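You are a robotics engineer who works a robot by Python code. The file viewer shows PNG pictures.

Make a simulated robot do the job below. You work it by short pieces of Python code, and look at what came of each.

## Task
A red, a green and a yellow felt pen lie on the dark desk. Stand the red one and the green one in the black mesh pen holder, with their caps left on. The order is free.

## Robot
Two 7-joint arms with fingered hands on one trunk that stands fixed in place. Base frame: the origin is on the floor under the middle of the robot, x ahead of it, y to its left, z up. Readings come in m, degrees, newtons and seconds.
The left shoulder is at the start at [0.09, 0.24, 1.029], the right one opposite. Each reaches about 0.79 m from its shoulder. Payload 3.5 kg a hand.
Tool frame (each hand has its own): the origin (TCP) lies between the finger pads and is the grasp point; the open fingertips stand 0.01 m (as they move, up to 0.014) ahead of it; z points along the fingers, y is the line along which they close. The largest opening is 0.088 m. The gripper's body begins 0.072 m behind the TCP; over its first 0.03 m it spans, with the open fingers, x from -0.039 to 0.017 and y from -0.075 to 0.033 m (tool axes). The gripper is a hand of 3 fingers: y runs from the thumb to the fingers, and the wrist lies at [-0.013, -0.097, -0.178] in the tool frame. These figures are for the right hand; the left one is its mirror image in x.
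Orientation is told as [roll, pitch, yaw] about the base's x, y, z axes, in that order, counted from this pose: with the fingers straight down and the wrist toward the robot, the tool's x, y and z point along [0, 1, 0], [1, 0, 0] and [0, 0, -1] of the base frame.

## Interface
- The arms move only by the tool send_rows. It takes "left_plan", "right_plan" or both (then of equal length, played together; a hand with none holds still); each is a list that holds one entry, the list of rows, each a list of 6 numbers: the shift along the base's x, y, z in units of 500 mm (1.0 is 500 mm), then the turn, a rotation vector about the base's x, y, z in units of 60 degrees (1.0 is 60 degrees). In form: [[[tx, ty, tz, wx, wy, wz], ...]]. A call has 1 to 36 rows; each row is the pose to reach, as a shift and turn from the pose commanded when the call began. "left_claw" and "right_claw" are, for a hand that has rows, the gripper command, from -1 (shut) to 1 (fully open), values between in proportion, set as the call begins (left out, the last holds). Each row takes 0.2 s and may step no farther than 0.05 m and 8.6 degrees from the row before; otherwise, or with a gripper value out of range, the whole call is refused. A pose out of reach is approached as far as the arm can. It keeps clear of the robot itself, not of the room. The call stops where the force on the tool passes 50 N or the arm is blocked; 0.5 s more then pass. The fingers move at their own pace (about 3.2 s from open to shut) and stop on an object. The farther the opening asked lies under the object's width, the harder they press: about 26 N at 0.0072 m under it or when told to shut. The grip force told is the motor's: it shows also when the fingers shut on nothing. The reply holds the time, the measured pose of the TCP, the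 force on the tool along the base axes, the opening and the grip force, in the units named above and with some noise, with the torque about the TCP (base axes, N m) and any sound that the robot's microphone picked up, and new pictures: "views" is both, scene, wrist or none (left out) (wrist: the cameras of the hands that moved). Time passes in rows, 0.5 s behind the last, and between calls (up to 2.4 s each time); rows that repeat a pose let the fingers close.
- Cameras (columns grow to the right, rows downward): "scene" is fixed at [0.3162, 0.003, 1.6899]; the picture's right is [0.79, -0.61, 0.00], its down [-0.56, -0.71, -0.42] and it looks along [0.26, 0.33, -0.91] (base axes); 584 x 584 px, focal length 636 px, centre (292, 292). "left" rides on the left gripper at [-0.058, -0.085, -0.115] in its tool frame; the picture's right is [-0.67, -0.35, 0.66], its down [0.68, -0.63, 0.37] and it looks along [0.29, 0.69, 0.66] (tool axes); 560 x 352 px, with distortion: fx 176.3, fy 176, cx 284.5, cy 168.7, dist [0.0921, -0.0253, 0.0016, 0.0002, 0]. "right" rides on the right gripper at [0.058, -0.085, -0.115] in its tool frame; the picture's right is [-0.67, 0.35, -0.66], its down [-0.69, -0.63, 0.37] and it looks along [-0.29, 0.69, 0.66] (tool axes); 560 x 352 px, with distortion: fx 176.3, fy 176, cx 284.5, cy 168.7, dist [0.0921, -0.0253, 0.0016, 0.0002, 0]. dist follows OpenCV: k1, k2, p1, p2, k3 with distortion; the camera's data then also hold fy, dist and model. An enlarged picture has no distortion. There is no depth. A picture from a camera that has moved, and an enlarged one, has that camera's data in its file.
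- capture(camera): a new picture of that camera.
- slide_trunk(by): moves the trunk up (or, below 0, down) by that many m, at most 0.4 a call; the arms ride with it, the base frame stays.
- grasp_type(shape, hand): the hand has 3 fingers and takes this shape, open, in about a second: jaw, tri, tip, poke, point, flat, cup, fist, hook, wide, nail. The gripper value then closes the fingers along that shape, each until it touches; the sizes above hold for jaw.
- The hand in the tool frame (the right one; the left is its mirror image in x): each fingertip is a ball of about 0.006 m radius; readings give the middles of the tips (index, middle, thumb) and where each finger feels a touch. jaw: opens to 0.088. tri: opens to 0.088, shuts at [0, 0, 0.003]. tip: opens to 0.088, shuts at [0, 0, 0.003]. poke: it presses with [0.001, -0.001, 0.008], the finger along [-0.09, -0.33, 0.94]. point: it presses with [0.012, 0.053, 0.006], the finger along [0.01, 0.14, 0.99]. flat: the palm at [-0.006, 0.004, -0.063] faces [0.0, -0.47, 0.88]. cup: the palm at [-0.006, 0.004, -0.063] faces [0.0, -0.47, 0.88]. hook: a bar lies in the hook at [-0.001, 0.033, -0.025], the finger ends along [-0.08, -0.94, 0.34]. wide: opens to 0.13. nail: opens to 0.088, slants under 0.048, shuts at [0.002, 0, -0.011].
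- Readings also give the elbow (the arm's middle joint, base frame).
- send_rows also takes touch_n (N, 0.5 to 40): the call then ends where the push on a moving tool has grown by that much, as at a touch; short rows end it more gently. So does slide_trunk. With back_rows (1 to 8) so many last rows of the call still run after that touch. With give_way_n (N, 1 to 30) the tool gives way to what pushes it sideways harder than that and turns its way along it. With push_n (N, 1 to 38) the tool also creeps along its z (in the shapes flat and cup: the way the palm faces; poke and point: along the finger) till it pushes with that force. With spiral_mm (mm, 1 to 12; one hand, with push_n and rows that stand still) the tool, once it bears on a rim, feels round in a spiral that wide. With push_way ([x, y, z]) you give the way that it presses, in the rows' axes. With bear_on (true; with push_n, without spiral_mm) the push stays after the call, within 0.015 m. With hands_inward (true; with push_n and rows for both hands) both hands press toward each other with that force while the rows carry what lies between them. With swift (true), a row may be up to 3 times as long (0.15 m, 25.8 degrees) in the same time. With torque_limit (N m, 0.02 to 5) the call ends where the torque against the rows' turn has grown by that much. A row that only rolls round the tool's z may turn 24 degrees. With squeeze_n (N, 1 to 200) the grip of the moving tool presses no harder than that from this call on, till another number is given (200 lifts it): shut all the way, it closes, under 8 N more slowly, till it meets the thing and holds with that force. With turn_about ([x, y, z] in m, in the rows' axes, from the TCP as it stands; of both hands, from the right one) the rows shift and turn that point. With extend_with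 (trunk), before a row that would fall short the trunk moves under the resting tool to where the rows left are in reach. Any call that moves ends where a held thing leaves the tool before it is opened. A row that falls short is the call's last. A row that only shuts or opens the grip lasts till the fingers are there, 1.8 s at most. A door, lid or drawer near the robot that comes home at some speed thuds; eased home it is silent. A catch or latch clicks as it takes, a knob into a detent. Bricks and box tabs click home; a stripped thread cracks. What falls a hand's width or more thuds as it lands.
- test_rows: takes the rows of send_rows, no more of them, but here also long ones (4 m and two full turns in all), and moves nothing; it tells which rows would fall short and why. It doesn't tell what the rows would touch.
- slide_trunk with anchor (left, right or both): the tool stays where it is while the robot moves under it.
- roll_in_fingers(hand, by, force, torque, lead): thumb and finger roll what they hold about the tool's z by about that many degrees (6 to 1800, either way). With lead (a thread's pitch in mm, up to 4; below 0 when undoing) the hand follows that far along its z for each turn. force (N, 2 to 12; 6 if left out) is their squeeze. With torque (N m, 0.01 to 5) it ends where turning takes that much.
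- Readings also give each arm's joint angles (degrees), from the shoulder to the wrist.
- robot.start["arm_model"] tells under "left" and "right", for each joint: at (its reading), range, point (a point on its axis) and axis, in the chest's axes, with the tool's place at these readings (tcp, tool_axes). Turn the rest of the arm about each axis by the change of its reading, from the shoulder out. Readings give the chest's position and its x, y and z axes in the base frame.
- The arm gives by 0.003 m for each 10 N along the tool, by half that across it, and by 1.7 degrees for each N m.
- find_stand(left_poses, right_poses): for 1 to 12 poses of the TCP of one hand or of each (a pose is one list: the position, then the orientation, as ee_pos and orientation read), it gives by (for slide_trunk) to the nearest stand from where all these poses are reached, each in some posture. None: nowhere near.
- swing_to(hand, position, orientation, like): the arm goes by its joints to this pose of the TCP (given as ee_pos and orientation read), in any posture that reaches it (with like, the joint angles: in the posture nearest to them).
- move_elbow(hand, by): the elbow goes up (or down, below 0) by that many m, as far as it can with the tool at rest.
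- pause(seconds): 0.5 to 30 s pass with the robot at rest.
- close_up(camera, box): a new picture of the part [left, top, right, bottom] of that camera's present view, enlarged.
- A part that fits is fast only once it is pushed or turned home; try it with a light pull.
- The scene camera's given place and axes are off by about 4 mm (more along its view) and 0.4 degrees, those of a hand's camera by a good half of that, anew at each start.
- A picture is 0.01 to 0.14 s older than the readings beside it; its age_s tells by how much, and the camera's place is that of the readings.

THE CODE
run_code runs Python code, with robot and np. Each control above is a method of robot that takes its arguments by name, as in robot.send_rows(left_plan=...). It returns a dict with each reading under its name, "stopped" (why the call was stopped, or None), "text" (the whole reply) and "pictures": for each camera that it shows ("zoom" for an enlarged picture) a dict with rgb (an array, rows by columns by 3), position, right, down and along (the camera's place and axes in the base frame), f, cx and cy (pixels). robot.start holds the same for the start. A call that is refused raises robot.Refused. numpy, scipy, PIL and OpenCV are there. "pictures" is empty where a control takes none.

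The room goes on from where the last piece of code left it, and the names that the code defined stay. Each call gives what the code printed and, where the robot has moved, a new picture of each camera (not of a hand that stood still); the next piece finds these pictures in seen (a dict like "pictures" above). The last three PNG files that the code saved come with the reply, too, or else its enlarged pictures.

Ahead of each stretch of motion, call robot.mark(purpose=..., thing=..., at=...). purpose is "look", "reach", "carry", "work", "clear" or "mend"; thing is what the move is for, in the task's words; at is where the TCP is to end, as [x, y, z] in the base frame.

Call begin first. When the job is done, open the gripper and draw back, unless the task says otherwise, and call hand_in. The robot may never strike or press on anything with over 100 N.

Request:
begin()

```text
The code runs in /workdir/runs/start0.
time: 0.0
left_ee_pos: [0.3708, 0.4206, 1.143]
left_orientation: [0.1, 0.1, -0.1]
left_wrist_force: [-0.1, -0.1, 0.5]
left_wrist_torque: [0.0, -0.02, 0.01]
left_width: 0.0877
left_gripper_force: 0.1
left_shape: jaw
left_fingertips: [[-0.0047, 0.0486, 0.002], [0.0096, 0.0501, 0.0028], [0.0003, -0.05, 0.0007]]
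left_joint angles: [-10.6, 99.6, 82.7, 107.3, 151.5, -133.1, 76.2]
left_elbow: [0.1178, 0.5347, 1.1047]
right_ee_pos: [0.4674, -0.0109, 1.0979]
right_orientation: [0.0, 0.1, 0.0]
right_wrist_force: [-0.1, 0.2, -0.5]
right_wrist_torque: [-0.01, 0.01, 0.0]
right_width: 0.0874
right_gripper_force: 0.0
right_shape: jaw
right_fingertips: [[0.0053, 0.0494, 0.0024], [-0.0096, 0.0497, 0.0029], [0.0004, -0.0508, 0.0017]]
right_joint angles: [148.5, 52.8, -86.5, 107.9, -114.1, 102.2, -125.3]
right_elbow: [0.3174, -0.3099, 1.2714]
trunk travel left (down, up): [-0.124, 0.33]
chest position: [0.0586, 0.0022, 1.0375]
chest axes: [[0.9584, -0.0006, -0.2854], [0.0002, 1.0, -0.0014], [0.2854, 0.0013, 0.9584]]
at 0 s; pictures: scene, right, left
```

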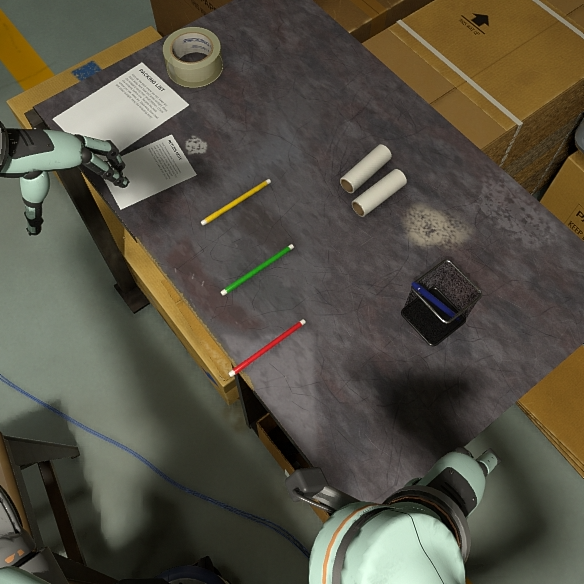

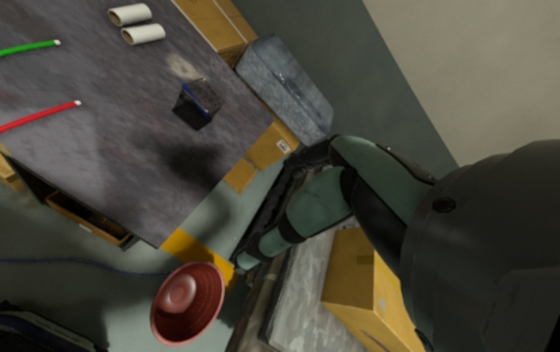

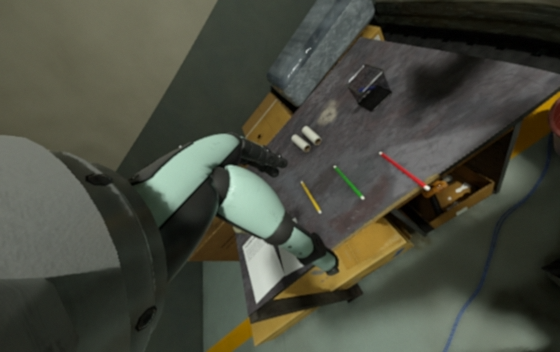

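```python
import json
print(robot.start.keys())
for k,v in robot.start['pictures'].items():
    print(k,{a:b for a,b in v.items() if a!='rgb'})
print(robot.start['arm_model'])
from PIL import Image
Z={}
for n,b in dict(red=[215,300,315,400],green=[208,220,308,320],hold=[390,250,495,355]).items():
    r=robot.close_up(camera='scene',box=b); Z[n]=r['pictures']['zoom']
    print(r['text'],{a:b for a,b in Z[n].items() if a!='rgb'},Z[n]['rgb'].shape)
```

```text
dict_keys(['stopped', 'text', 'time', 'left_ee_pos', 'left_orientation', 'left_wrist_force', 'left_wrist_torque', 'left_width', 'left_gripper_force', 'left_shape', 'left_fingertips', 'left_joint angles', 'left_elbow', 'right_ee_pos', 'right_orientation', 'right_wrist_force', 'right_wrist_torque', 'right_width', 'right_gripper_force', 'right_shape', 'right_fingertips', 'right_joint angles', 'right_elbow', 'trunk travel left (down, up)', 'chest position', 'chest axes', 'pictures', 'arm_model'])
scene {'position': array([0.3162, 0.003 , 1.6899]), 'right': array([ 0.7893, -0.614 ,  0.    ]), 'down': array([-0.5562, -0.715 , -0.4235]), 'along': array([ 0.2601,  0.3343, -0.9059]), 'f': 635.5, 'cx': 292.0, 'cy': 292.0, 'age_s': 0.024}
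right {'position': array([0.383 , 0.0469, 1.2133]), 'right': array([ 0.3495, -0.67  ,  0.6548]), 'down': array([-0.6302, -0.6854, -0.3649]), 'along': array([ 0.6933, -0.2851, -0.6618]), 'f': 176.3, 'cx': 284.5, 'cy': 168.7, 'fy': 176.0, 'dist': array([ 0.0921, -0.0253,  0.0016,  0.0002,  0.    ]), 'model': 'radial', 'age_s': 0.047}
left {'position': array([0.2858, 0.3649, 1.2571]), 'right': array([-0.3508, -0.6702, -0.654 ]), 'down': array([-0.6289,  0.686 , -0.3657]), 'along': array([ 0.6938,  0.283 , -0.6621]), 'f': 176.3, 'cx': 284.5, 'cy': 168.7, 'fy': 176.0, 'dist': array([ 0.0921, -0.0253,  0.0016,  0.0002,  0.    ]), 'model': 'radial', 'age_s': 0.044}
{'left': {'at': [-10.61, 99.59, 82.71, 107.34, 151.5, -133.14, 76.15], 'range': [[-66.0, 170.0], [-23.0, 147.0], [-147.0, 147.0], [2.0, 144.0], [-164.0, 164.0], [-164.0, 164.0], [-172.0, 172.0]], 'point': [[0.0363, 0.1715, 0.0007], [0.0326, 0.2388, 0.0011], [0.0303, 0.3278, 0.0165], [0.0337, 0.531, 0.0795], [0.0627, 0.5165, 0.1697], [0.1204, 0.4307, 0.3344], [0.1647, 0.4308, 0.3019]], 'axis': [[0.0014, -0.9549, -0.2968], [0.9835, 0.055, -0.1725], [0.0253, -0.9851, -0.17], [0.9528, 0.0752, -0.2943], [-0.2965, 0.4411, -0.8471], [-0.9006, -0.2061, -0.3826], [-0.8063, -0.0013, 0.5915]], 'slides': [False, False, False, False, False, False, False], 'tcp': [0.2644, 0.4184, 0.192], 'tool_axes': [[0.0002, 1.0, 0.0025], [0.9576, -0.0009, 0.288], [0.288, 0.0024, -0.9576]]}, 'right': {'at': [148.46, 52.76, -86.48, 107.9, -114.13, 102.23, -125.26], 'range': [[-66.0, 170.0], [-23.0, 147.0], [-147.0, 147.0], [2.0, 144.0], [-164.0, 164.0], [-164.0, 164.0], [-172.0, 172.0]], 'point': [[0.0364, -0.1745, 0.0002], [0.0468, -0.231, 0.0354], [0.085, -0.2628, 0.1109], [0.1813, -0.3101, 0.2946], [0.205, -0.2205, 0.3195], [0.2261, -0.0273, 0.3188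], [0.2704, -0.0272, 0.2862]], 'axis': [[-0.0006, -0.9557, 0.2942], [0.854, -0.1535, -0.4971], [0.4229, -0.3519, 0.8351], [-0.871, 0.0966, 0.4817], [0.1081, 0.9941, -0.0039], [-0.0163, 0.5015, -0.865], [0.8057, 0.0019, -0.5924]], 'slides': [False, False, False, False, False, False, False], 'tcp': [0.3699, -0.0142, 0.1762], 'tool_axes': [[-0.0009, 1.0, 0.0019], [0.958, 0.0003, 0.2869], [0.2869, 0.0021, -0.958]]}}
5.84 times; it has an f, cx and cy of its own {'position': array([0.3162, 0.003 , 1.6899]), 'right': array([ 0.7893, -0.614 ,  0.    ]), 'down': array([-0.5562, -0.715 , -0.4235]), 'along': array([ 0.2601,  0.3343, -0.9059]), 'f': 3711.5, 'cx': 449.7, 'cy': -46.7, 'age_s': 0.024} (584, 584, 3)
5.84 times; it has an f, cx and cy of its own {'position': array([0.3162, 0.003 , 1.6899]), 'right': array([ 0.7893, -0.614 ,  0.    ]), 'down': array([-0.5562, -0.715 , -0.4235]), 'along': array([ 0.2601,  0.3343, -0.9059]), 'f': 3711.5, 'cx': 490.6, 'cy': 420.5, 'age_s': 0.024} (584, 584, 3)
5.56 times; it has an f, cx and cy of its own {'position': array([0.3162, 0.003 , 1.6899]), 'right': array([ 0.7893, -0.614 ,  0.    ]), 'down': array([-0.5562, -0.715 , -0.4235]), 'along': array([ 0.2601,  0.3343, -0.9059]), 'f': 3534.8, 'cx': -545.1, 'cy': 233.6, 'age_s': 0.024} (584, 584, 3)
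at 0 s; pictures: 002_zoom.png, 003_zoom.png, 004_zoom.png
```

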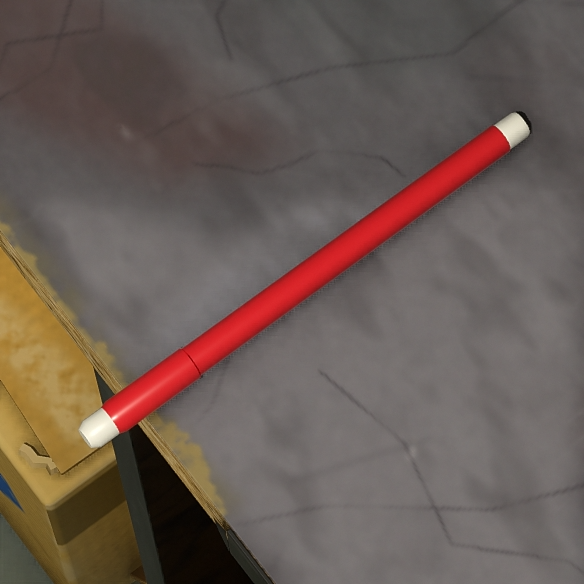

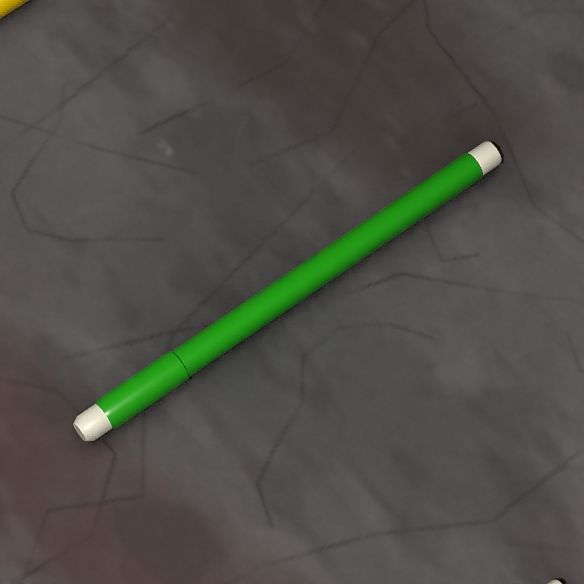

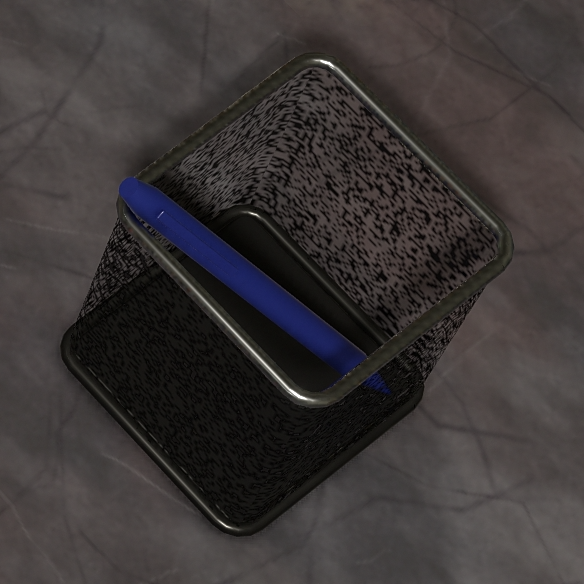

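```python
for n,c,b in [('L1','left',[320,130,440,215]),('L2','left',[335,55,405,120]),('R1','right',[0,10,130,140])]:
    r=robot.close_up(camera=c,box=b); Z[n]=r['pictures']['zoom']
    print(r['text'],{a:b for a,b in Z[n].items() if a!='rgb'},Z[n]['rgb'].shape)
```

```text
4.15 times; it has an f, cx and cy of its own {'position': array([0.2858, 0.3649, 1.2571]), 'right': array([-0.3508, -0.6702, -0.654 ]), 'down': array([-0.6289,  0.686 , -0.3657]), 'along': array([ 0.6938,  0.283 , -0.6621]), 'f': 730.9, 'cx': -99.1, 'cy': 159.7, 'age_s': 0.044} (350, 560, 3)
5.55 times; it has an f, cx and cy of its own {'position': array([0.2858, 0.3649, 1.2571]), 'right': array([-0.3508, -0.6702, -0.654 ]), 'down': array([-0.6289,  0.686 , -0.3657]), 'along': array([ 0.6938,  0.283 , -0.6621]), 'f': 979.2, 'cx': -177.3, 'cy': 611.3, 'age_s': 0.044} (350, 560, 3)
2.73 times; it has an f, cx and cy of its own {'position': array([0.383 , 0.0469, 1.2133]), 'right': array([ 0.3495, -0.67  ,  0.6548]), 'down': array([-0.6302, -0.6854, -0.3649]), 'along': array([ 0.6933, -0.2851, -0.6618]), 'f': 481.2, 'cx': 853.0, 'cy': 423.6, 'age_s': 0.047} (350, 560, 3)
at 0 s; pictures: 005_zoom.png, 006_zoom.png, 007_zoom.png
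```

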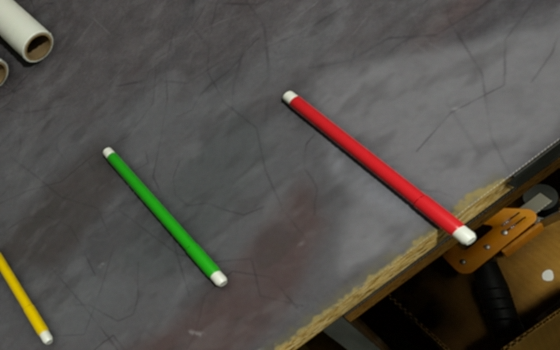

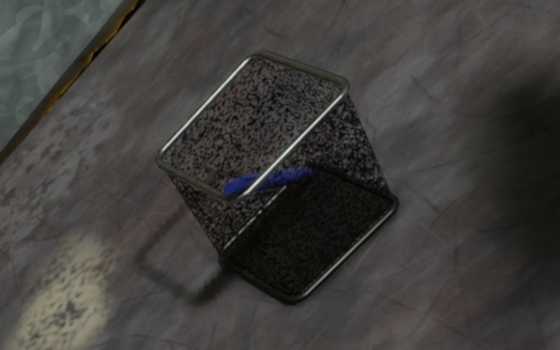

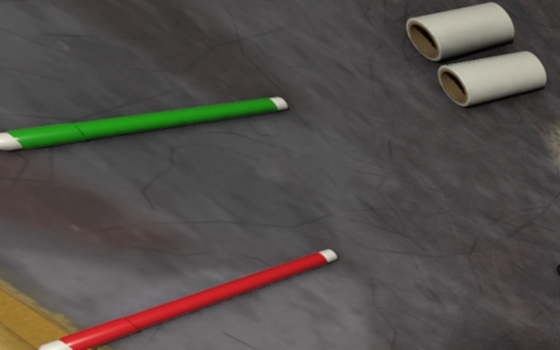

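```python
np.set_printoptions(precision=4,suppress=True)
def ray(P,u,v):
    d=P['right']*(u-P['cx'])/P['f']+P['down']*(v-P['cy'])/P.get('fy',P['f'])+P['along']
    return np.array(P['position']),d/np.linalg.norm(d)
def tri(*obs):
    A=np.zeros((3,3));b=np.zeros(3);rs=[ray(*o) for o in obs]
    for o,d in rs:
        M=np.eye(3)-np.outer(d,d);A+=M;b+=M@o
    p=np.linalg.solve(A,b)
    return p,np.array([np.linalg.norm(np.cross(p-o,d)) for o,d in rs])
def onz(P,u,v,z):
    o,d=ray(P,u,v);return o+d*(z-o[2])/d[2]
def proj(P,p):
    q=np.array(p)-P['position'];return np.array([P['cx']+P['f']*(q@P['right'])/(q@P['along']),P['cy']+P['f']*(q@P['down'])/(q@P['along'])])
print('red far',tri((Z['red'],513,130),(Z['L1'],290,97),(Z['R1'],328,256)))
print('red cap',tri((Z['red'],99,428),(Z['L1'],464,236)))
print('green far',tri((Z['green'],485,158),(Z['L1'],108,152),(Z['R1'],279,104)))
print('green cap',tri((Z['green'],93,423),(Z['L1'],219,279),(Z['R1'],8,141)))
print('red seam',tri((Z['red'],194,362),(Z['L1'],418,200),(Z['R1'],131,323)))
print('green seam',tri((Z['green'],182,364),(Z['R1'],80,130)))
for n,a,b in [('far-left',(312,58),(160,158)),('far-right',(508,250),(256,52)),('near-right',(312,402),(349,83)),('near-left',(122,208),(235,198)),('b near-right',(238,530),(398,203)),('b near-left',(66,350),(292,303))]:
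    print(n,tri((Z['hold'],*a),(Z['L2'],*b)))
r=robot.close_up(camera='right',box=[165,70,235,135]); Z['R2']=r['pictures']['zoom']
```

```text
red far (array([0.5706, 0.2957, 0.7591]), array([0.0059, 0.0018, 0.0053]))
red cap (array([0.4306, 0.2966, 0.7579]), array([0.0036, 0.0036]))
green far (array([0.6391, 0.4134, 0.7603]), array([0.006 , 0.0021, 0.0058]))
green cap (array([0.5036, 0.4151, 0.7579]), array([0.0071, 0.0011, 0.0074]))
red seam (array([0.4644, 0.2968, 0.7571]), array([0.0069, 0.0014, 0.006 ]))
green seam (array([0.5289, 0.4047, 0.7741]), array([0.0063, 0.0063]))
far-left (array([0.7721, 0.2139, 0.8511]), array([0.002, 0.002]))
far-right (array([0.7743, 0.1418, 0.8503]), array([0.0028, 0.0028]))
near-right (array([0.7032, 0.1416, 0.8511]), array([0.0023, 0.0023]))
near-left (array([0.7033, 0.2134, 0.8505]), array([0.0035, 0.0035]))
b near-right (array([0.7035, 0.1416, 0.7561]), array([0.0024, 0.0024]))
b near-left (array([0.705 , 0.2142, 0.7534]), array([0.0042, 0.0042]))
at 0 s; pictures: 008_zoom.png
```

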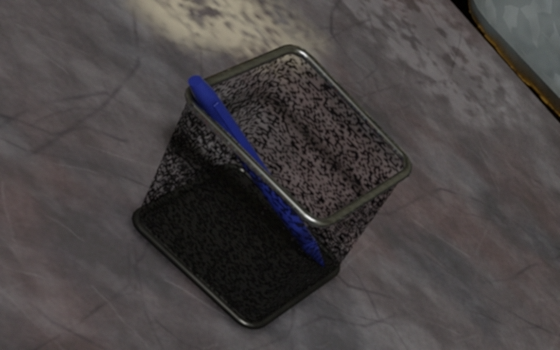

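```python
from scipy.optimize import least_squares
from scipy.spatial.transform import Rotation as Rot, Slerp
cam_of=dict(red='scene',green='scene',hold='scene',L1='left',L2='left',R1='right',R2='right')
OBS={
'red far':[('red',513,130),('L1',290,97),('R1',328,256)],
'red cap':[('red',99,428),('L1',464,236)],
'green far':[('green',485,158),('L1',108,152),('R1',279,104)],
'green cap':[('green',93,423),('L1',219,279),('R1',8,141)],
'red seam':[('red',193,363),('L1',418,200),('R1',131,323)],
'FL':[('hold',312,58),('L2',160,158),('R2',293,49)],
'FR':[('hold',508,250),('L2',256,53),('R2',408,168)],
'NR':[('hold',312,401),('L2',347,83),('R2',320,223)],
'NL':[('hold',122,208),('L2',235,197),('R2',189,95)],
'bNR':[('hold',238,529),('L2',396,203),('R2',251,325)],
'bNL':[('hold',67,350),('L2',292,301),('R2',137,216)]}
def corr(P,c,cam):
    Q=dict(P);B=np.array([P['right'],P['down'],P['along']]).T
    B2=B@Rot.from_rotvec(c[3:]).as_matrix()
    Q['position']=P['position']+B@c[:3];Q['right'],Q['down'],Q['along']=B2.T
    return Q
def BA(OBS,fixed=[],zfix={}):
    names=list(OBS);cams=['scene','left','right']
    x0=np.r_[np.zeros(18),np.concatenate([tri(*[(Z[a],u,v) for a,u,v in OBS[n]])[0] for n in names])]
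    sig=np.r_[[.003,.003,.005],[np.radians(.3)]*3,[.002]*3,[np.radians(.2)]*3,[.002]*3,[np.radians(.2)]*3]
    def f(x):
        r=list(x[:18]/sig)
        for i,n in enumerate(names):
            p=x[18+3*i:21+3*i]
            for a,u,v in OBS[n]:
                k=cams.index(cam_of[a]);P=corr(Z[a],x[6*k:6*k+6],0)
                r+=list((proj(P,p)-[u,v])/(2.5 if k==0 else 1.5))
            if n in zfix: r.append((p[2]-zfix[n])/0.001)
        for a,u,v,p,s in fixed:
            k=cams.index(cam_of[a]);P=corr(Z[a],x[6*k:6*k+6],0)
            r+=list((proj(P,p)-[u,v])/s)
        return np.array(r)
    s=least_squares(f,x0,x_scale=0.003)
    cov=np.linalg.inv(s.jac.T@s.jac);sd=np.sqrt(np.diag(cov))
    print('cost',s.cost,'cams',(s.x[:18]/sig).round(1))
    for i,n in enumerate(names):print(n,s.x[18+3*i:21+3*i],sd[18+3*i:21+3*i])
    return {c:s.x[6*k:6*k+6] for k,c in enumerate(cams)},{n:s.x[18+3*i:21+3*i] for i,n in enumerate(names)}
CC,PT=BA(OBS)
r=robot.close_up(camera='scene',box=[0,110,140,250]); Z['fing']=r['pictures']['zoom'];cam_of['fing']='scene'
R0=np.array([[0,1,0],[1,0,0],[0,0,-1.]]).T
def Rof(o): return Rot.from_euler('xyz',o,degrees=True).as_matrix()@R0
def oof(R): return Rot.from_matrix(R@R0.T).as_euler('xyz',degrees=True)
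s=robot.start
for t in s['left_fingertips']:
    p=np.array(s['left_ee_pos'])+Rof(s['left_orientation'])@t
    print(proj(Z['fing'],p),proj(corr(Z['fing'],CC['scene'],0),p))
r=robot.close_up(camera='left',box=[190,110,400,290]); Z['Lf']=r['pictures']['zoom'];cam_of['Lf']='left'
for t in s['left_fingertips']:
    p=np.array(s['left_ee_pos'])+Rof(s['left_orientation'])@t
    print(proj(Z['Lf'],p),proj(corr(Z['Lf'],CC['left'],0),p))
```

```text
cost 13.221507019690504 cams [ 0.5 -0.4  0.5  1.2  1.   0.4 -0.3  0.1  0.8 -0.2 -0.4  0.3  0.3  0.8
 -0.9 -0.1 -0.3 -1.1]
red far [0.5761 0.2987 0.752 ] [0.0028 0.0022 0.0051]
red cap [0.4372 0.2992 0.7525] [0.0021 0.0021 0.0053]
green far [0.6462 0.4184 0.7519] [0.0035 0.003  0.0054]
green cap [0.5082 0.4192 0.751 ] [0.0025 0.0028 0.0052]
red seam [0.4678 0.2991 0.7522] [0.0022 0.0021 0.0049]
FL [0.7827 0.2152 0.8449] [0.0042 0.002  0.0043]
FR [0.7846 0.1423 0.8436] [0.0043 0.002  0.0043]
NR [0.7126 0.1423 0.8458] [0.0037 0.0019 0.0041]
NL [0.7125 0.2145 0.8452] [0.0036 0.0019 0.0041]
bNR [0.7132 0.1429 0.7503] [0.0039 0.002  0.0052]
bNL [0.7145 0.2153 0.749 ] [0.0039 0.0021 0.0052]
[529.3818 278.5263] [506.7344 298.4333]
[505.3768 240.1306] [482.6568 259.9185]
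[164.9603 469.7133] [139.5135 490.9772]
[250.9341 103.7846] [252.3396 103.1758]
[233.3721 121.1238] [234.6229 120.6935]
[336.801  293.5996] [340.1538 295.3193]
at 0 s; pictures: 009_zoom.png, 010_zoom.png
```

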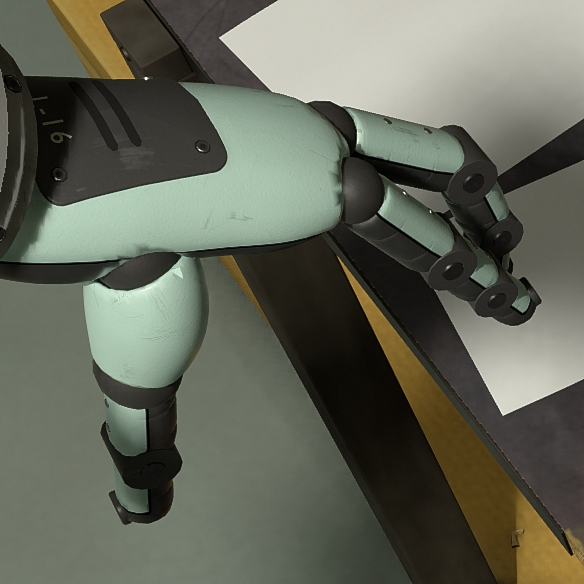

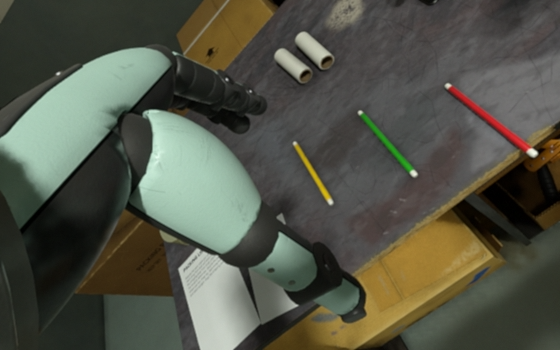

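```python
tp=[np.array(s['left_ee_pos'])+Rof(s['left_orientation'])@t for t in s['left_fingertips']]
FIX=[('fing',513,305,tp[0],5),('fing',138,501,tp[2],5)]
CC,PT=BA(OBS,FIX)
def path(p0,Ra,wps,vmax=0.035,wmax=7.0,ease=True,n=None):
    # wps: list of (pos,R); smooth rows through them
    from scipy.interpolate import PchipInterpolator
    P=[np.array(p0,float)]+[np.array(w[0],float) for w in wps];Rs=[Ra]+[w[1] for w in wps]
    t=[0]
    for i in range(1,len(P)):
        a=np.degrees(Rot.from_matrix(Rs[i]@Rs[i-1].T).magnitude())
        t.append(t[-1]+max(np.linalg.norm(P[i]-P[i-1])/vmax,a/wmax,1e-3))
    t=np.array(t);fp=PchipInterpolator(t,np.array(P));fr=Slerp(t,Rot.from_matrix(np.array(Rs)))
    N=n or int(np.ceil(t[-1]))+(2 if ease else 0)
    while True:
        w=np.ones(N)
        if ease and N>3: w[0]=w[-1]=0.35;w[1]=w[-2]=0.75
        tt=np.minimum(np.cumsum(w)/w.sum()*t[-1],t[-1])
        pp=np.vstack([P[0],fp(tt)]);rr=fr(np.r_[0,tt])
        if np.linalg.norm(np.diff(pp,axis=0),axis=1).max()<0.049 and np.degrees((rr[1:]*rr[:-1].inv()).magnitude()).max()<8.5:break
        N+=1
    return [[float(x) for x in np.r_[(pp[i]-P[0])/0.5,np.degrees((rr[i]*rr[0].inv()).as_rotvec())/60]] for i in range(1,N+1)]
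def Rplace(head,up,pitch=0):
    z=np.array([np.cos(np.radians(head)),np.sin(np.radians(head)),0]);x=np.array([0,0,up*1.])
    R=np.array([x,np.cross(z,x),z]).T
    return Rot.from_rotvec(np.radians(pitch)*np.cross([0,0,1],z)).as_matrix()@R
p0=np.array(s['left_ee_pos']);Ra=Rof(s['left_orientation'])
Rg=Rof([0,0,-90])
for nm,g in [('red',[0.5,0.299,0.755]),('green',[0.57,0.418,0.755])]:
    print(nm,robot.test_rows(left_plan=[path(p0,Ra,[(np.add(g,[0,0,.08]),Rg),(g,Rg)])])['text'])
for up in (1,-1):
  for head in (30,0,-30,-60,-90):
    R=Rplace(head,up)
    print(up,head,robot.find_stand(left_poses=[[0.745,0.178,0.89]+list(map(float,oof(R)))])['text'])
```

```text
cost 14.523034063181724 cams [ 0.3 -0.9  0.5  1.1  0.9  0.5 -0.6  0.2  0.9 -0.2 -0.7  0.4  0.2  0.5
 -1.   0.1 -0.5 -0.8]
red far [0.5765 0.2999 0.7526] [0.0024 0.0017 0.005 ]
red cap [0.4376 0.3004 0.7535] [0.0017 0.0016 0.0052]
green far [0.6466 0.4196 0.7526] [0.0031 0.0024 0.0053]
green cap [0.5086 0.4204 0.7518] [0.002  0.0023 0.0051]
red seam [0.4681 0.3003 0.7529] [0.0017 0.0016 0.0048]
FL [0.7833 0.2163 0.8452] [0.0038 0.0016 0.0041]
FR [0.7852 0.1434 0.8438] [0.0039 0.0017 0.0042]
NR [0.7132 0.1434 0.8461] [0.0033 0.0016 0.004 ]
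NL [0.7131 0.2156 0.8456] [0.0032 0.0015 0.004 ]
bNR [0.7137 0.1441 0.7506] [0.0035 0.0017 0.005 ]
bNL [0.715  0.2165 0.7494] [0.0035 0.0016 0.005 ]
red every row is in reach
left fingertips at the last pose, as now bent (base frame): [[0.493, 0.25, 0.755], [0.507, 0.249, 0.754], [0.498, 0.349, 0.756]]
green every row is in reach
left fingertips at the last pose, as now bent (base frame): [[0.563, 0.369, 0.755], [0.577, 0.368, 0.754], [0.568, 0.468, 0.756]]
1 30 by: 0.0
1 0 by: -0.1
1 -30 by: -0.1
1 -60 by: None
1 -90 by: None
-1 30 by: -0.1
-1 0 by: -0.1
-1 -30 by: -0.1
-1 -60 by: -0.1
-1 -90 by: -0.1
at 0 s; pictures: scene
```

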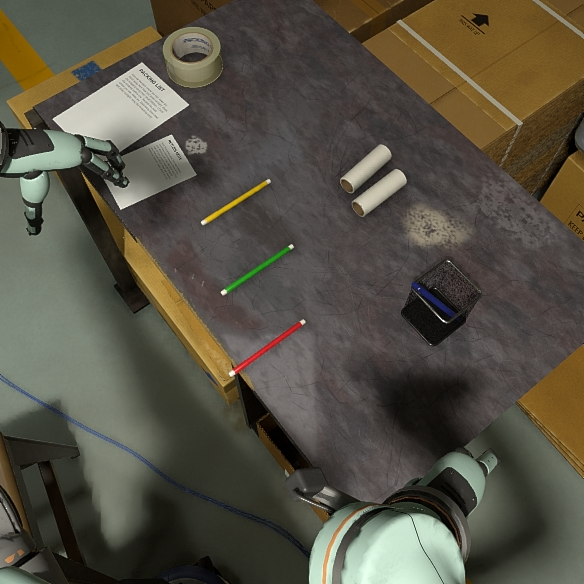

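```python
M=s['arm_model']['left'];QA=np.array(M['at']);RG=np.array(M['range']);PP=np.array(M['point']);AX=np.array(M['axis']);AX/=np.linalg.norm(AX,axis=1)[:,None]
CH=[np.array(s['chest position']),np.array(s['chest axes']).T]
def fk(q,CH=CH):
    R=np.eye(3);t=np.zeros(3);pts=[]
    Rs=Rot.from_rotvec(AX*np.radians(np.array(q)-QA)[:,None]).as_matrix()
    for i in range(7):
        pts.append(R@PP[i]+t)
        t=t+R@(PP[i]-Rs[i]@PP[i]);R=R@Rs[i]
    return CH[0]+CH[1]@(R@M['tcp']+t),CH[1]@R@np.array(M['tool_axes']).T,CH[0]+np.array(pts)@CH[1].T
print(fk(QA))
def ik(p,R,q0,CH=CH,reg=1e-5):
    def f(q):
        a,b,_=fk(q,CH);return np.r_[a-p,0.2*Rot.from_matrix(b@R.T).as_rotvec(),reg*(q-q0)]
    r=least_squares(f,np.clip(q0,RG[:,0]+2.1,RG[:,1]-2.1),bounds=(RG[:,0]+2,RG[:,1]-2),max_nfev=60)
    return r.x,np.linalg.norm(r.fun[:6])
def follow(q,p0,Ra,rows,CH=CH):
    worst=0
    for r in rows:
        q,e=ik(p0+0.5*np.array(r[:3]),Rot.from_rotvec(np.radians(60)*np.array(r[3:])).as_matrix()@Ra,q,CH);worst=max(worst,e)
    return q,worst
g=np.array([0.5,0.3,0.755])
qg,e=follow(QA,p0,Ra,path(p0,Ra,[(g+[0,0,.08],Rg),(g,Rg)]));print(qg,e,fk(qg)[2])
for up in (1,-1):
  for head in (45,30,0,-30,-60):
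    R=Rplace(head,up)
    wps=[(g+[0,0,.08],Rg),([.745,.178,.98],R),([.745,.178,.89],R)]
    q,e=follow(qg,g,Rg,path(g,Rg,wps))
    print(up,head,q.round(0),round(e,4),fk(q)[2][[3,5,6]].round(2).tolist())
```

```text
(array([0.3669, 0.4207, 1.1455]), array([[ 0.0011,  1.    ,  0.0027],
       [ 1.    , -0.0011,  0.001 ],
       [ 0.0009,  0.0027, -1.    ]]), array([[0.0936, 0.1737, 1.0276],
       [0.0902, 0.241 , 1.0289],
       [0.0924, 0.33  , 1.0442],
       [0.1137, 0.5333, 1.1033],
       [0.1672, 0.5189, 1.1815],
       [0.2695, 0.4333, 1.323 ],
       [0.3027, 0.4333, 1.2792]]))
[-64.     138.0681  51.9565  94.7428 162.     -46.1314 -77.569 ] 0.030631748207769934 [[0.0936 0.1737 1.0276]
 [0.0795 0.2378 1.0429]
 [0.1314 0.3058 1.0718]
 [0.274  0.4557 1.1218]
 [0.3552 0.4426 1.0727]
 [0.4891 0.3704 0.9515]
 [0.4928 0.3429 0.9041]]
1 45 [-64. 145.  66. 104.   7. -50.  52.] 0.1276 [[0.3, 0.43, 1.13], [0.48, 0.25, 0.99], [0.54, 0.24, 0.98]]
1 30 [-64. 145.  64. 102. -10. -41.  59.] 0.1048 [[0.3, 0.43, 1.12], [0.49, 0.26, 0.98], [0.54, 0.25, 0.97]]
1 0 [-64. 145.  59.  93.  99.  30. -94.] 0.0826 [[0.3, 0.43, 1.12], [0.51, 0.31, 0.97], [0.56, 0.27, 0.96]]
1 -30 [ -64.  145.   72.   90.  162.   -9. -145.] 0.1431 [[0.3, 0.42, 1.13], [0.53, 0.28, 1.04], [0.57, 0.24, 1.01]]
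1 -60 [ -64.  145.   75.   87.  162.  -31. -148.] 0.2031 [[0.3, 0.42, 1.13], [0.54, 0.29, 1.06], [0.57, 0.25, 1.03]]
-1 45 [ -64.  145.   73.  109.   64. -102. -122.] 0.2505 [[0.3, 0.42, 1.13], [0.47, 0.22, 1.02], [0.51, 0.25, 1.0]]
-1 30 [ -64.  145.   71.  109.   54.  -93. -127.] 0.2178 [[0.3, 0.42, 1.13], [0.47, 0.22, 1.01], [0.51, 0.25, 0.99]]
-1 0 [-64. 145.  63. 108. 162.  77.  10.] 0.1592 [[0.3, 0.43, 1.12], [0.46, 0.25, 0.97], [0.52, 0.26, 0.96]]
-1 -30 [-64. 145.  61. 102. 161.  52.  22.] 0.1097 [[0.3, 0.43, 1.12], [0.49, 0.27, 0.97], [0.54, 0.27, 0.96]]
-1 -60 [-64. 145.  57.  93. 130.  32.  57.] 0.092 [[0.3, 0.43, 1.12], [0.51, 0.31, 0.96], [0.56, 0.29, 0.95]]
at 0 s; pictures: none, as the robot has not moved
```

```python
def lrows(p0,Ra,wps,k=4):
    rows=[];pp,RR=p0,Ra
    for p,R in wps:
        sl=Slerp([0,1],Rot.from_matrix([RR,R]))
        for t in np.linspace(0,1,k+1)[1:]:
            rows.append([float(x) for x in np.r_[(pp+(np.array(p)-pp)*t-p0)/.5,np.degrees((sl(t)*Rot.from_matrix(Ra).inv()).as_rotvec())/60]])
        pp,RR=np.array(p,float),R
    return rows
for up in (1,-1):
  for head in (45,30,15,0,-15,-30,-45,-60):
    R=Rplace(head,up)
    wps=[(g+[0,0,.08],Rg),(g,Rg),(g+[0,0,.08],Rg),([.745,.178,.98],R),([.745,.178,.89],R)]
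    print(up,head,robot.test_rows(left_plan=[lrows(p0,Ra,wps)])['text'].split('left fingertips')[0])
```

```text
1 45 every row is in reach

1 30 every row is in reach

1 15 every row is in reach

1 0 every row is in reach

1 -15 every row is in reach

1 -30 every row is in reach

1 -45 left hand would fall short: row 19, 20 (row 19: the arm is stretched; short by 0.022 m and 0.0 degrees; the last pose is in reach with the trunk moved by -0.1 m; with extend_with the robot looks for a place from which the rows are in reach)

1 -60 left hand would fall short: row 16, 17, 18, 19, 20 (row 16: the arm is stretched; short by 0.045 m and 17.0 degrees; the last pose is in reach with the trunk moved by -0.1 m; with extend_with the robot looks for a place from which the rows are in reach)

-1 45 left hand would fall short: row 14, 15, 16, 17, 18, 19, 20 (row 14: joint 5 at its end (1 is at the shoulder); short by 0.045 m and 23.0 degrees; the last pose is in reach with the trunk moved by -0.1 m; with extend_with the robot looks for a place from which the rows are in reach)

-1 30 left hand would fall short: row 15, 16, 17, 18, 19, 20 (row 15: the arm would meet the robot's body; short by 0.01 m and 40.0 degrees; another posture of the arm reaches the last pose; with extend_with the robot looks for a place from which the rows are in reach)

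-1 15 left hand would fall short: row 15, 16, 17, 18, 19, 20 (row 15: the arm would meet the robot's body; short by 0.007 m and 30.0 degrees; another posture of the arm reaches the last pose; with extend_with the robot looks for a place from which the rows are in reach)

-1 0 every row is in reach

-1 -15 every row is in reach

-1 -30 every row is in reach

-1 -45 every row is in reach

-1 -60 every row is in reach
at 0 s; pictures: scene
```

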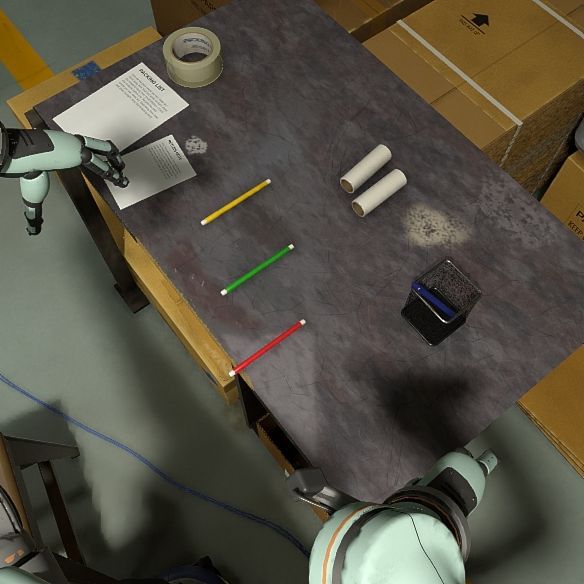

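```python
OBS['blue top']=[('hold',131,188),('L2',228,187),('R2',196,82)]
OBS['blue tip']=[('hold',388,392),('L2',315,171),('R2',324,265)]
CC,PT=BA(OBS,FIX)
gr=np.array([0.553,0.300,0.752]);gg=np.array([0.623,0.4197,0.752])
for head in (15,0,-15):
    R=Rplace(head,1,15)
    b1=np.array([.730,.162,.753]);b2=np.array([.733,.197,.753]);ax=R[:,0]
    wps=[(gr+[0,0,.05],Rg),(gr-[0,0,.012],Rg),(gr+[0,0,.08],Rg),(b1+.25*ax,R),(b1+.12*ax,R),(b1+.2*ax-.05*R[:,2],R),(gg+[0,0,.05],Rg),(gg-[0,0,.012],Rg),(gg+[0,0,.08],Rg),(b2+.25*ax,R),(b2+.12*ax,R)]
    print(head,ax,robot.test_rows(left_plan=[lrows(p0,Ra,wps,3)])['text'])
```

```text
cost 15.002212712516735 cams [ 0.3 -0.9  0.5  1.1  0.9  0.6 -0.5  0.2  0.9 -0.2 -0.8  0.3  0.3  0.5
 -1.   0.  -0.6 -0.8]
red far [0.5763 0.2998 0.7528] [0.0024 0.0017 0.005 ]
red cap [0.4375 0.3004 0.7538] [0.0017 0.0016 0.0052]
green far [0.6465 0.4195 0.7529] [0.0031 0.0024 0.0053]
green cap [0.5085 0.4203 0.7521] [0.002  0.0022 0.0051]
red seam [0.468  0.3003 0.7531] [0.0017 0.0016 0.0047]
FL [0.7832 0.2163 0.8453] [0.0038 0.0016 0.0041]
FR [0.7851 0.1433 0.8438] [0.0039 0.0017 0.0041]
NR [0.7131 0.1434 0.8461] [0.0032 0.0016 0.004 ]
NL [0.7129 0.2156 0.8456] [0.0032 0.0015 0.004 ]
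bNR [0.7136 0.1441 0.7507] [0.0035 0.0017 0.005 ]
bNL [0.7148 0.2164 0.7495] [0.0035 0.0016 0.005 ]
blue top [0.7147 0.2159 0.8533] [0.0032 0.0015 0.0039]
blue tip [0.7755 0.1475 0.7534] [0.004  0.0018 0.0051]
15 [0.25   0.067  0.9659] left hand would fall short: row 22, 23, 24, 25 (row 22: the arm is stretched; short by 0.012 m and 0.0 degrees; another posture of the arm reaches the last pose; with extend_with the robot looks for a place from which the rows are in reach)
left fingertips at the last pose, as now bent (base frame): [[0.774, 0.158, 0.865], [0.779, 0.158, 0.879], [0.749, 0.253, 0.87]]
0 [0.2588 0.     0.9659] left hand would fall short: row 22, 23, 24, 25 (row 22: the arm is stretched; short by 0.013 m and 0.0 degrees; another posture of the arm reaches the last pose; with extend_with the robot looks for a place from which the rows are in reach)
left fingertips at the last pose, as now bent (base frame): [[0.763, 0.148, 0.865], [0.767, 0.147, 0.879], [0.763, 0.247, 0.87]]
-15 [ 0.25   -0.067   0.9659] left hand would fall short: row 21, 22, 23, 24, 25 (row 21: the arm is stretched; short by 0.003 m and 1.0 degrees; another posture of the arm reaches the last pose; with extend_with the robot looks for a place from which the rows are in reach)
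left fingertips at the last pose, as now bent (base frame): [[0.749, 0.141, 0.865], [0.753, 0.139, 0.879], [0.775, 0.237, 0.87]]
at 0 s; pictures: scene
```

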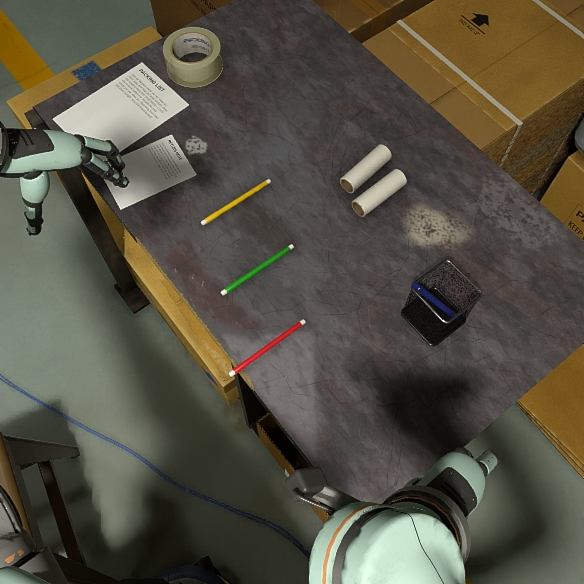

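```python
R=Rplace(0,1,15);ax=R[:,0]
wps=[(gr-[0,0,.012],Rg),(b1+.25*ax,R),(b1+.12*ax,R),(gg-[0,0,.015],Rg),(b2+.25*ax,R),(b2+.12*ax,R)]
print(robot.find_stand(left_poses=[[float(x) for x in np.r_[p,oof(R_)]] for p,R_ in wps])['text'])
print(robot.test_rows(left_plan=[lrows(p0,Ra,[(gg+[0,0,.05],Rg),(gg-[0,0,.015],Rg)],4)])['text'])
```

```text
by: None
left hand would fall short: row 5, 6, 7, 8 (row 5: the arm is stretched; short by 0.009 m and 0.0 degrees; the last pose is in reach with the trunk moved by -0.1 m; with extend_with the robot looks for a place from which the rows are in reach)
left fingertips at the last pose, as now bent (base frame): [[0.616, 0.371, 0.737], [0.63, 0.37, 0.736], [0.621, 0.47, 0.738]]
at 0 s; pictures: scene
```

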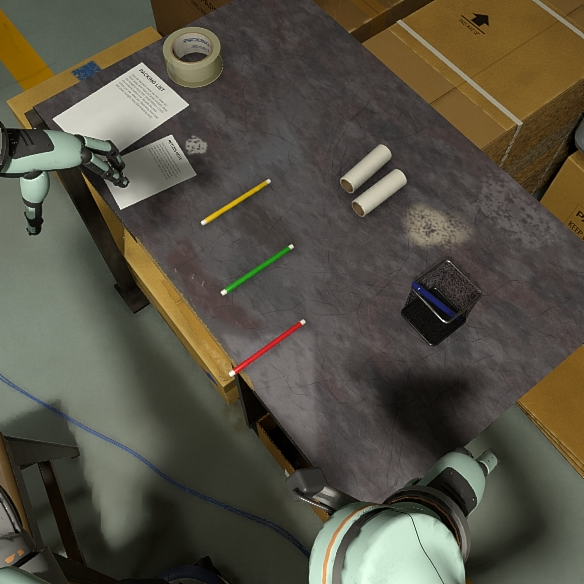

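```python
for p,R_ in wps:
    print(p,robot.find_stand(left_poses=[[float(x) for x in np.r_[p,oof(R_)]]])['text'])
for head in (30,15,0):
  for pit in (0,10):
    for p in ([.75,.165,.99],[.77,.165,.99],[.76,.165,.875]):
        print(head,pit,p,robot.find_stand(left_poses=[[float(x) for x in np.r_[p,oof(Rplace(head,1,pit))]],[float(x) for x in np.r_[gg-[0,0,.01],oof(Rg)]]])['text'])
```

```text
[0.553 0.3   0.74 ] by: -0.1
[0.7947 0.162  0.9945] by: -0.1
[0.7611 0.162  0.8689] by: -0.1
[0.623  0.4197 0.737 ] by: None
[0.7977 0.197  0.9945] by: -0.1
[0.7641 0.197  0.8689] by: -0.1
30 0 [0.75, 0.165, 0.99] by: None
30 0 [0.77, 0.165, 0.99] by: None
30 0 [0.76, 0.165, 0.875] by: None
30 10 [0.75, 0.165, 0.99] by: None
30 10 [0.77, 0.165, 0.99] by: None
30 10 [0.76, 0.165, 0.875] by: None
15 0 [0.75, 0.165, 0.99] by: None
15 0 [0.77, 0.165, 0.99] by: None
15 0 [0.76, 0.165, 0.875] by: None
15 10 [0.75, 0.165, 0.99] by: None
15 10 [0.77, 0.165, 0.99] by: None
15 10 [0.76, 0.165, 0.875] by: None
0 0 [0.75, 0.165, 0.99] by: None
0 0 [0.77, 0.165, 0.99] by: None
0 0 [0.76, 0.165, 0.875] by: None
0 10 [0.75, 0.165, 0.99] by: None
0 10 [0.77, 0.165, 0.99] by: None
0 10 [0.76, 0.165, 0.875] by: None
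at 0 s; pictures: scene
```

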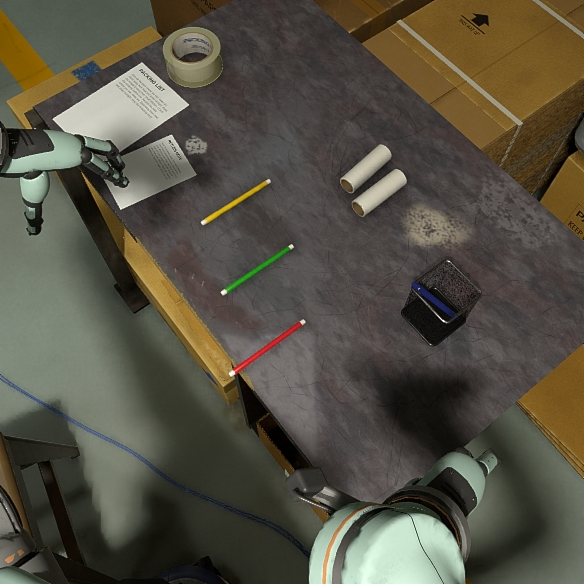

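```python
robot.mark(purpose='reach',thing='red felt pen',at=[float(x) for x in gr])
r=robot.slide_trunk(by=-0.1);print(r['text'])
r=robot.grasp_type(shape='nail',hand='left');print(r['text'])
last=r
p0=np.array(r['left_ee_pos']);Ra=Rof(r['left_orientation'])
for head in (15,0,-15):
    R=Rplace(head,1,15);ax=R[:,0]
    wps=[(gr+[0,0,.05],Rg),(gr-[0,0,.012],Rg),(gr+[0,0,.08],Rg),(b1+.25*ax,R),(b1+.12*ax,R),(b1+.2*ax-.05*R[:,2],R),(gg+[0,0,.05],Rg),(gg-[0,0,.012],Rg),(gg+[0,0,.08],Rg),(b2+.25*ax,R),(b2+.12*ax,R)]
    print(head,ax,robot.test_rows(left_plan=[lrows(p0,Ra,wps,3)])['text'])
```

```text
time: 1.8
left_ee_pos: [0.3702, 0.4216, 1.0444]
left_orientation: [0.0, -0.2, 0.1]
left_wrist_force: [1.0, -0.3, 0.1]
left_wrist_torque: [-0.01, -0.04, -0.02]
left_width: 0.0877
left_gripper_force: 0.1
left_shape: jaw
left_fingertips: [[-0.0047, 0.0486, 0.002], [0.0096, 0.0501, 0.0028], [0.0003, -0.05, 0.0007]]
left_joint angles: [-40.3, 95.4, 129.6, 107.7, 163.9, -142.2, 83.0]
left_elbow: [0.1345, 0.5285, 0.9851]
right_ee_pos: [0.4662, -0.0103, 1.0013]
right_orientation: [-0.2, 0.2, 0.0]
right_wrist_force: [-0.3, 0.5, 0.2]
right_wrist_torque: [-0.01, 0.05, -0.02]
right_width: 0.0878
right_gripper_force: 0.3
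right_shape: jaw
right_fingertips: [[0.0053, 0.0494, 0.0024], [-0.0096, 0.0497, 0.0029], [0.0004, -0.0508, 0.0017]]
right_joint angles: [166.7, 55.2, -84.8, 111.2, -111.6, 110.9, -125.9]
right_elbow: [0.3475, -0.3093, 1.1559]
trunk travel left (down, up): [-0.024, 0.43]
chest position: [0.113, 0.0005, 0.9145]
chest axes: [[0.8838, -0.0007, -0.4678], [0.0001, 1.0, -0.0013], [0.4678, 0.0011, 0.8838]]
time: 2.7
left_ee_pos: [0.3699, 0.422, 1.0425]
left_orientation: [-0.1, -0.2, 0.0]
left_wrist_force: [-0.9, 0.7, -0.1]
left_wrist_torque: [-0.01, -0.01, 0.04]
left_width: 0.086
left_gripper_force: 0.1
left_shape: nail
left_fingertips: [[-0.0006, 0.0487, 0.0024], [0.0079, -0.0023, -0.0357], [0.0003, -0.05, 0.0007]]
left_joint angles: [-40.0, 95.4, 129.2, 107.7, 163.7, -142.0, 82.8]
left_elbow: [0.1315, 0.5295, 0.9901]
right_ee_pos: [0.467, -0.0114, 0.9989]
right_orientation: [0.1, 0.0, 0.0]
right_wrist_force: [0.6, -0.9, 0.2]
right_wrist_torque: [0.01, 0.02, 0.01]
right_width: 0.0878
right_gripper_force: 0.1
right_shape: jaw
right_fingertips: [[0.0053, 0.0494, 0.0024], [-0.0096, 0.0497, 0.0029], [0.0004, -0.0508, 0.0017]]
right_joint angles: [166.4, 55.4, -84.7, 111.5, -111.8, 110.5, -125.4]
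right_elbow: [0.3537, -0.3117, 1.1548]
trunk travel left (down, up): [-0.024, 0.43]
chest position: [0.1143, 0.0016, 0.9144]
chest axes: [[0.8834, -0.0007, -0.4686], [0.0, 1.0, -0.0014], [0.4686, 0.0013, 0.8834]]
15 [0.25   0.067  0.9659] left hand would fall short: row 12, 21, 22, 23, 24, 25, 26, 27, 28 (row 12: joint 2 at its end (1 is at the shoulder); short by 0.011 m and 2.0 degrees; another posture of the arm reaches the last pose; with extend_with the robot looks for a place from which the rows are in reach)
left fingertips at the last pose, as now bent (base frame): [[0.777, 0.158, 0.871], [0.73, 0.197, 0.888], [0.75, 0.252, 0.871]]
0 [0.2588 0.     0.9659] left hand would fall short: row 12, 21, 22, 23, 24, 25, 26, 27, 28 (row 12: joint 2 at its end (1 is at the shoulder); short by 0.015 m and 3.0 degrees; another posture of the arm reaches the last pose; with extend_with the robot looks for a place from which the rows are in reach)
left fingertips at the last pose, as now bent (base frame): [[0.765, 0.147, 0.871], [0.73, 0.197, 0.888], [0.764, 0.245, 0.871]]
-15 [ 0.25   -0.067   0.9659] left hand would fall short: row 12, 13, 15, 21, 22, 23, 24, 25, 26, 27, 28, 30, 32, 33 (row 12: joint 2, 5 at its end (1 is at the shoulder); short by 0.038 m and 9.0 degrees; another posture of the arm reaches the last pose; with extend_with the robot looks for a place from which the rows are in reach)
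left fingertips at the last pose, as now bent (base frame): [[0.752, 0.141, 0.871], [0.731, 0.198, 0.888], [0.776, 0.236, 0.871]]
at 3 s; pictures: scene, right, left
```

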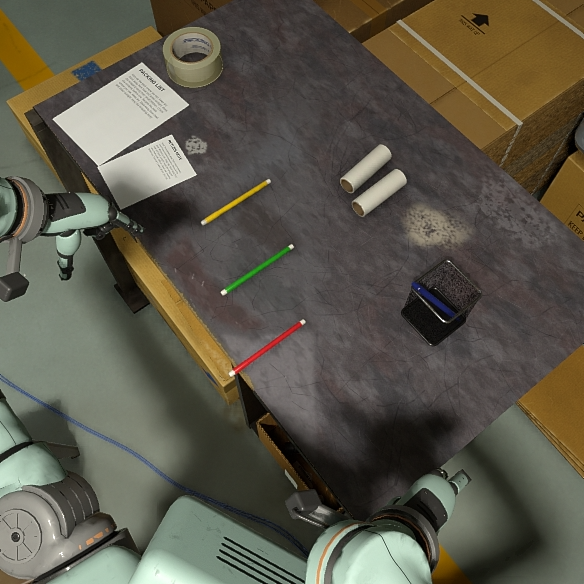

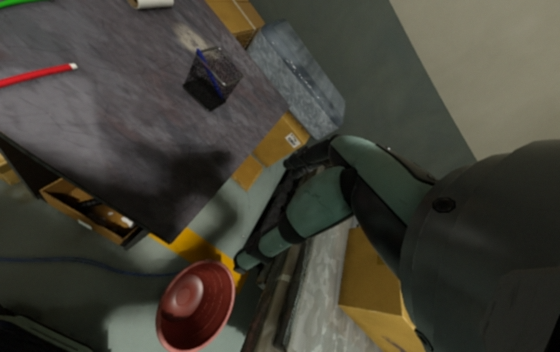

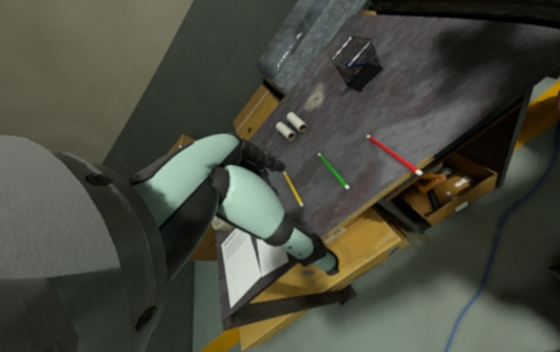

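```python
CH2=[np.array(last['chest position']),np.array(last['chest axes']).T]
qn=np.array(last['left_joint angles'])
print(fk(qn,CH2)[0],last['left_ee_pos'])
rng=np.random.default_rng(0)
hov=gr+[0,0,.06]
sols=[]
for i in range(80):
    q,e=ik(hov,Rg,rng.uniform(RG[:,0],RG[:,1]),CH2,reg=1e-6)
    if e<1e-3: sols.append(q)
sols.sort(key=lambda q:np.abs(q-qn).sum())
for q in sols: print(q.round(0),fk(q,CH2)[2][3].round(3),np.abs(q-qn).max().round())
```

```text
[0.367  0.4203 1.0462] [0.3699, 0.422, 1.0425]
[  66.   60.    7.   95.  162. -150.   15.] [0.357 0.452 0.8  ] 123.0
[  66.   60.    6.   95.  161. -148.   13.] [0.355 0.454 0.803] 123.0
[  66.   65.    2.   95.  157. -138.    5.] [0.346 0.467 0.818] 127.0
[  65.   67.   -0.   95.  156. -134.    1.] [0.342 0.473 0.826] 129.0
[  66.   70.   -3.   95.  155. -129.   -3.] [0.337 0.48  0.837] 132.0
[  66.   71.   -4.   95.  155. -127.   -5.] [0.335 0.483 0.842] 134.0
[  66.   73.   -6.   95.  155. -125.   -7.] [0.333 0.485 0.847] 135.0
[  66.   73.   -6.   95.  155. -124.   -7.] [0.332 0.486 0.848] 135.0
[  66.   75.   -8.   95.  155. -121.  -10.] [0.329 0.49  0.856] 138.0
[  68.   80.  -16.   96.  155. -113.  -17.] [0.32  0.498 0.88 ] 145.0
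[  69.   81.  -16.   96.  155. -113.  -17.] [0.319 0.498 0.882] 146.0
[ 99.  96. -63.  97. 162. -92. -38.] [0.299 0.503 0.968] 192.0
[-31. 127.  55.  88. -52.  83.  77.] [0.291 0.473 1.024] 225.0
[-21. 130.  41.  88. -45.  81.  74.] [0.291 0.463 1.041] 223.0
[-17. 131.  36.  89. -42.  80.  72.] [0.291 0.459 1.048] 222.0
[-13. 134.  29.  89. -37.  79.  70.] [0.292 0.451 1.058] 221.0
[ -7. 141.  16.  89. -26.  77.  62.] [0.296 0.426 1.084] 219.0
[ -5. 144.  10.  89. -20.  77.  57.] [0.299 0.412 1.095] 219.0
[ 156.   18.  134.   97.  -68. -122. -112.] [0.417 0.174 1.093] 232.0
[ 158.   20.  137.   97.  -72. -118. -113.] [0.412 0.182 1.103] 236.0
[  -7.  141.   16.   89. -162.  -77.  -75.] [0.296 0.426 1.084] 326.0
[  -7.  141.   16.   89. -162.  -77.  -75.] [0.296 0.426 1.084] 326.0
[  -7.  141.   15.   89. -162.  -77.  -75.] [0.296 0.426 1.084] 326.0
[164.  27. 145.  96.  27. 105.  -2.] [0.394 0.213 1.129] 247.0
[  -5.  144.   10.   89. -156.  -77.  -79.] [0.299 0.412 1.095] 320.0
[  -5.  145.   10.   89. -156.  -77.  -79.] [0.299 0.412 1.095] 320.0
[  -5.  145.   10.   89. -156.  -77.  -80.] [0.299 0.411 1.095] 320.0
[  -5.  145.    9.   89. -155.  -77.  -80.] [0.299 0.41  1.096] 319.0
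[  -5.  145.    9.   89. -155.  -77.  -80.] [0.299 0.41  1.096] 319.0
[ 164.   27.  145.   96.  -87. -105. -115.] [0.394 0.214 1.13 ] 251.0
[ 77.  89. -32.  96. -86. 102.  89.] [0.308 0.505 0.921] 249.0
[ 76.  88. -31.  96. -86. 102.  89.] [0.309 0.505 0.92 ] 250.0
[ 74.  87. -27.  96. -89. 105.  89.] [0.311 0.504 0.91 ] 253.0
[ 71.  83. -21.  96. -94. 109.  89.] [0.315 0.501 0.895] 258.0
[ 70.  83. -20.  96. -95. 109.  89.] [0.316 0.501 0.893] 258.0
[ 88.  93. -49.  97. -77.  95.  88.] [0.302 0.505 0.95 ] 241.0
[150.  12. 125.  97.  25. 137. -28.] [0.432 0.152 1.059] 279.0
[103.  96. -68.  97. -71.  91.  87.] [0.299 0.502 0.973] 235.0
[149.  11. 124.  97.  24. 140. -31.] [0.434 0.15  1.054] 282.0
[147.  10. 122.  97.  23. 144. -34.] [0.437 0.146 1.046] 286.0
[111.  97. -78.  97. -68.  88.  86.] [0.297 0.5   0.983] 232.0
[118.  97. -86.  98. -66.  87.  85.] [0.297 0.498 0.991] 230.0
[144.   8. 118.  97.  18. 153. -42.] [0.442 0.141 1.029] 295.0
[144.   8. 118.  97.  18. 154. -43.] [0.442 0.14  1.028] 296.0
[142.   8. 116.  97.  14. 160. -48.] [0.445 0.138 1.02 ] 302.0
[142.   7. 115.  97.  12. 162. -51.] [0.445 0.137 1.017] 304.0
[ 142.   96. -116.   97.  -59.   82.   82.] [0.295 0.489 1.02 ] 245.0
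[  66.   58.    8.   95. -144.  152.   70.] [0.359 0.448 0.797] 308.0
[ 147.   95. -122.   97.  -57.   81.   81.] [0.295 0.487 1.026] 251.0
[ 149.   95. -124.   97.  -56.   81.   80.] [0.295 0.486 1.029] 253.0
[  67.   56.   10.   95. -155.  162.   62.] [0.365 0.439 0.789] 319.0
at 3 s; pictures: none, as the robot has not moved
```

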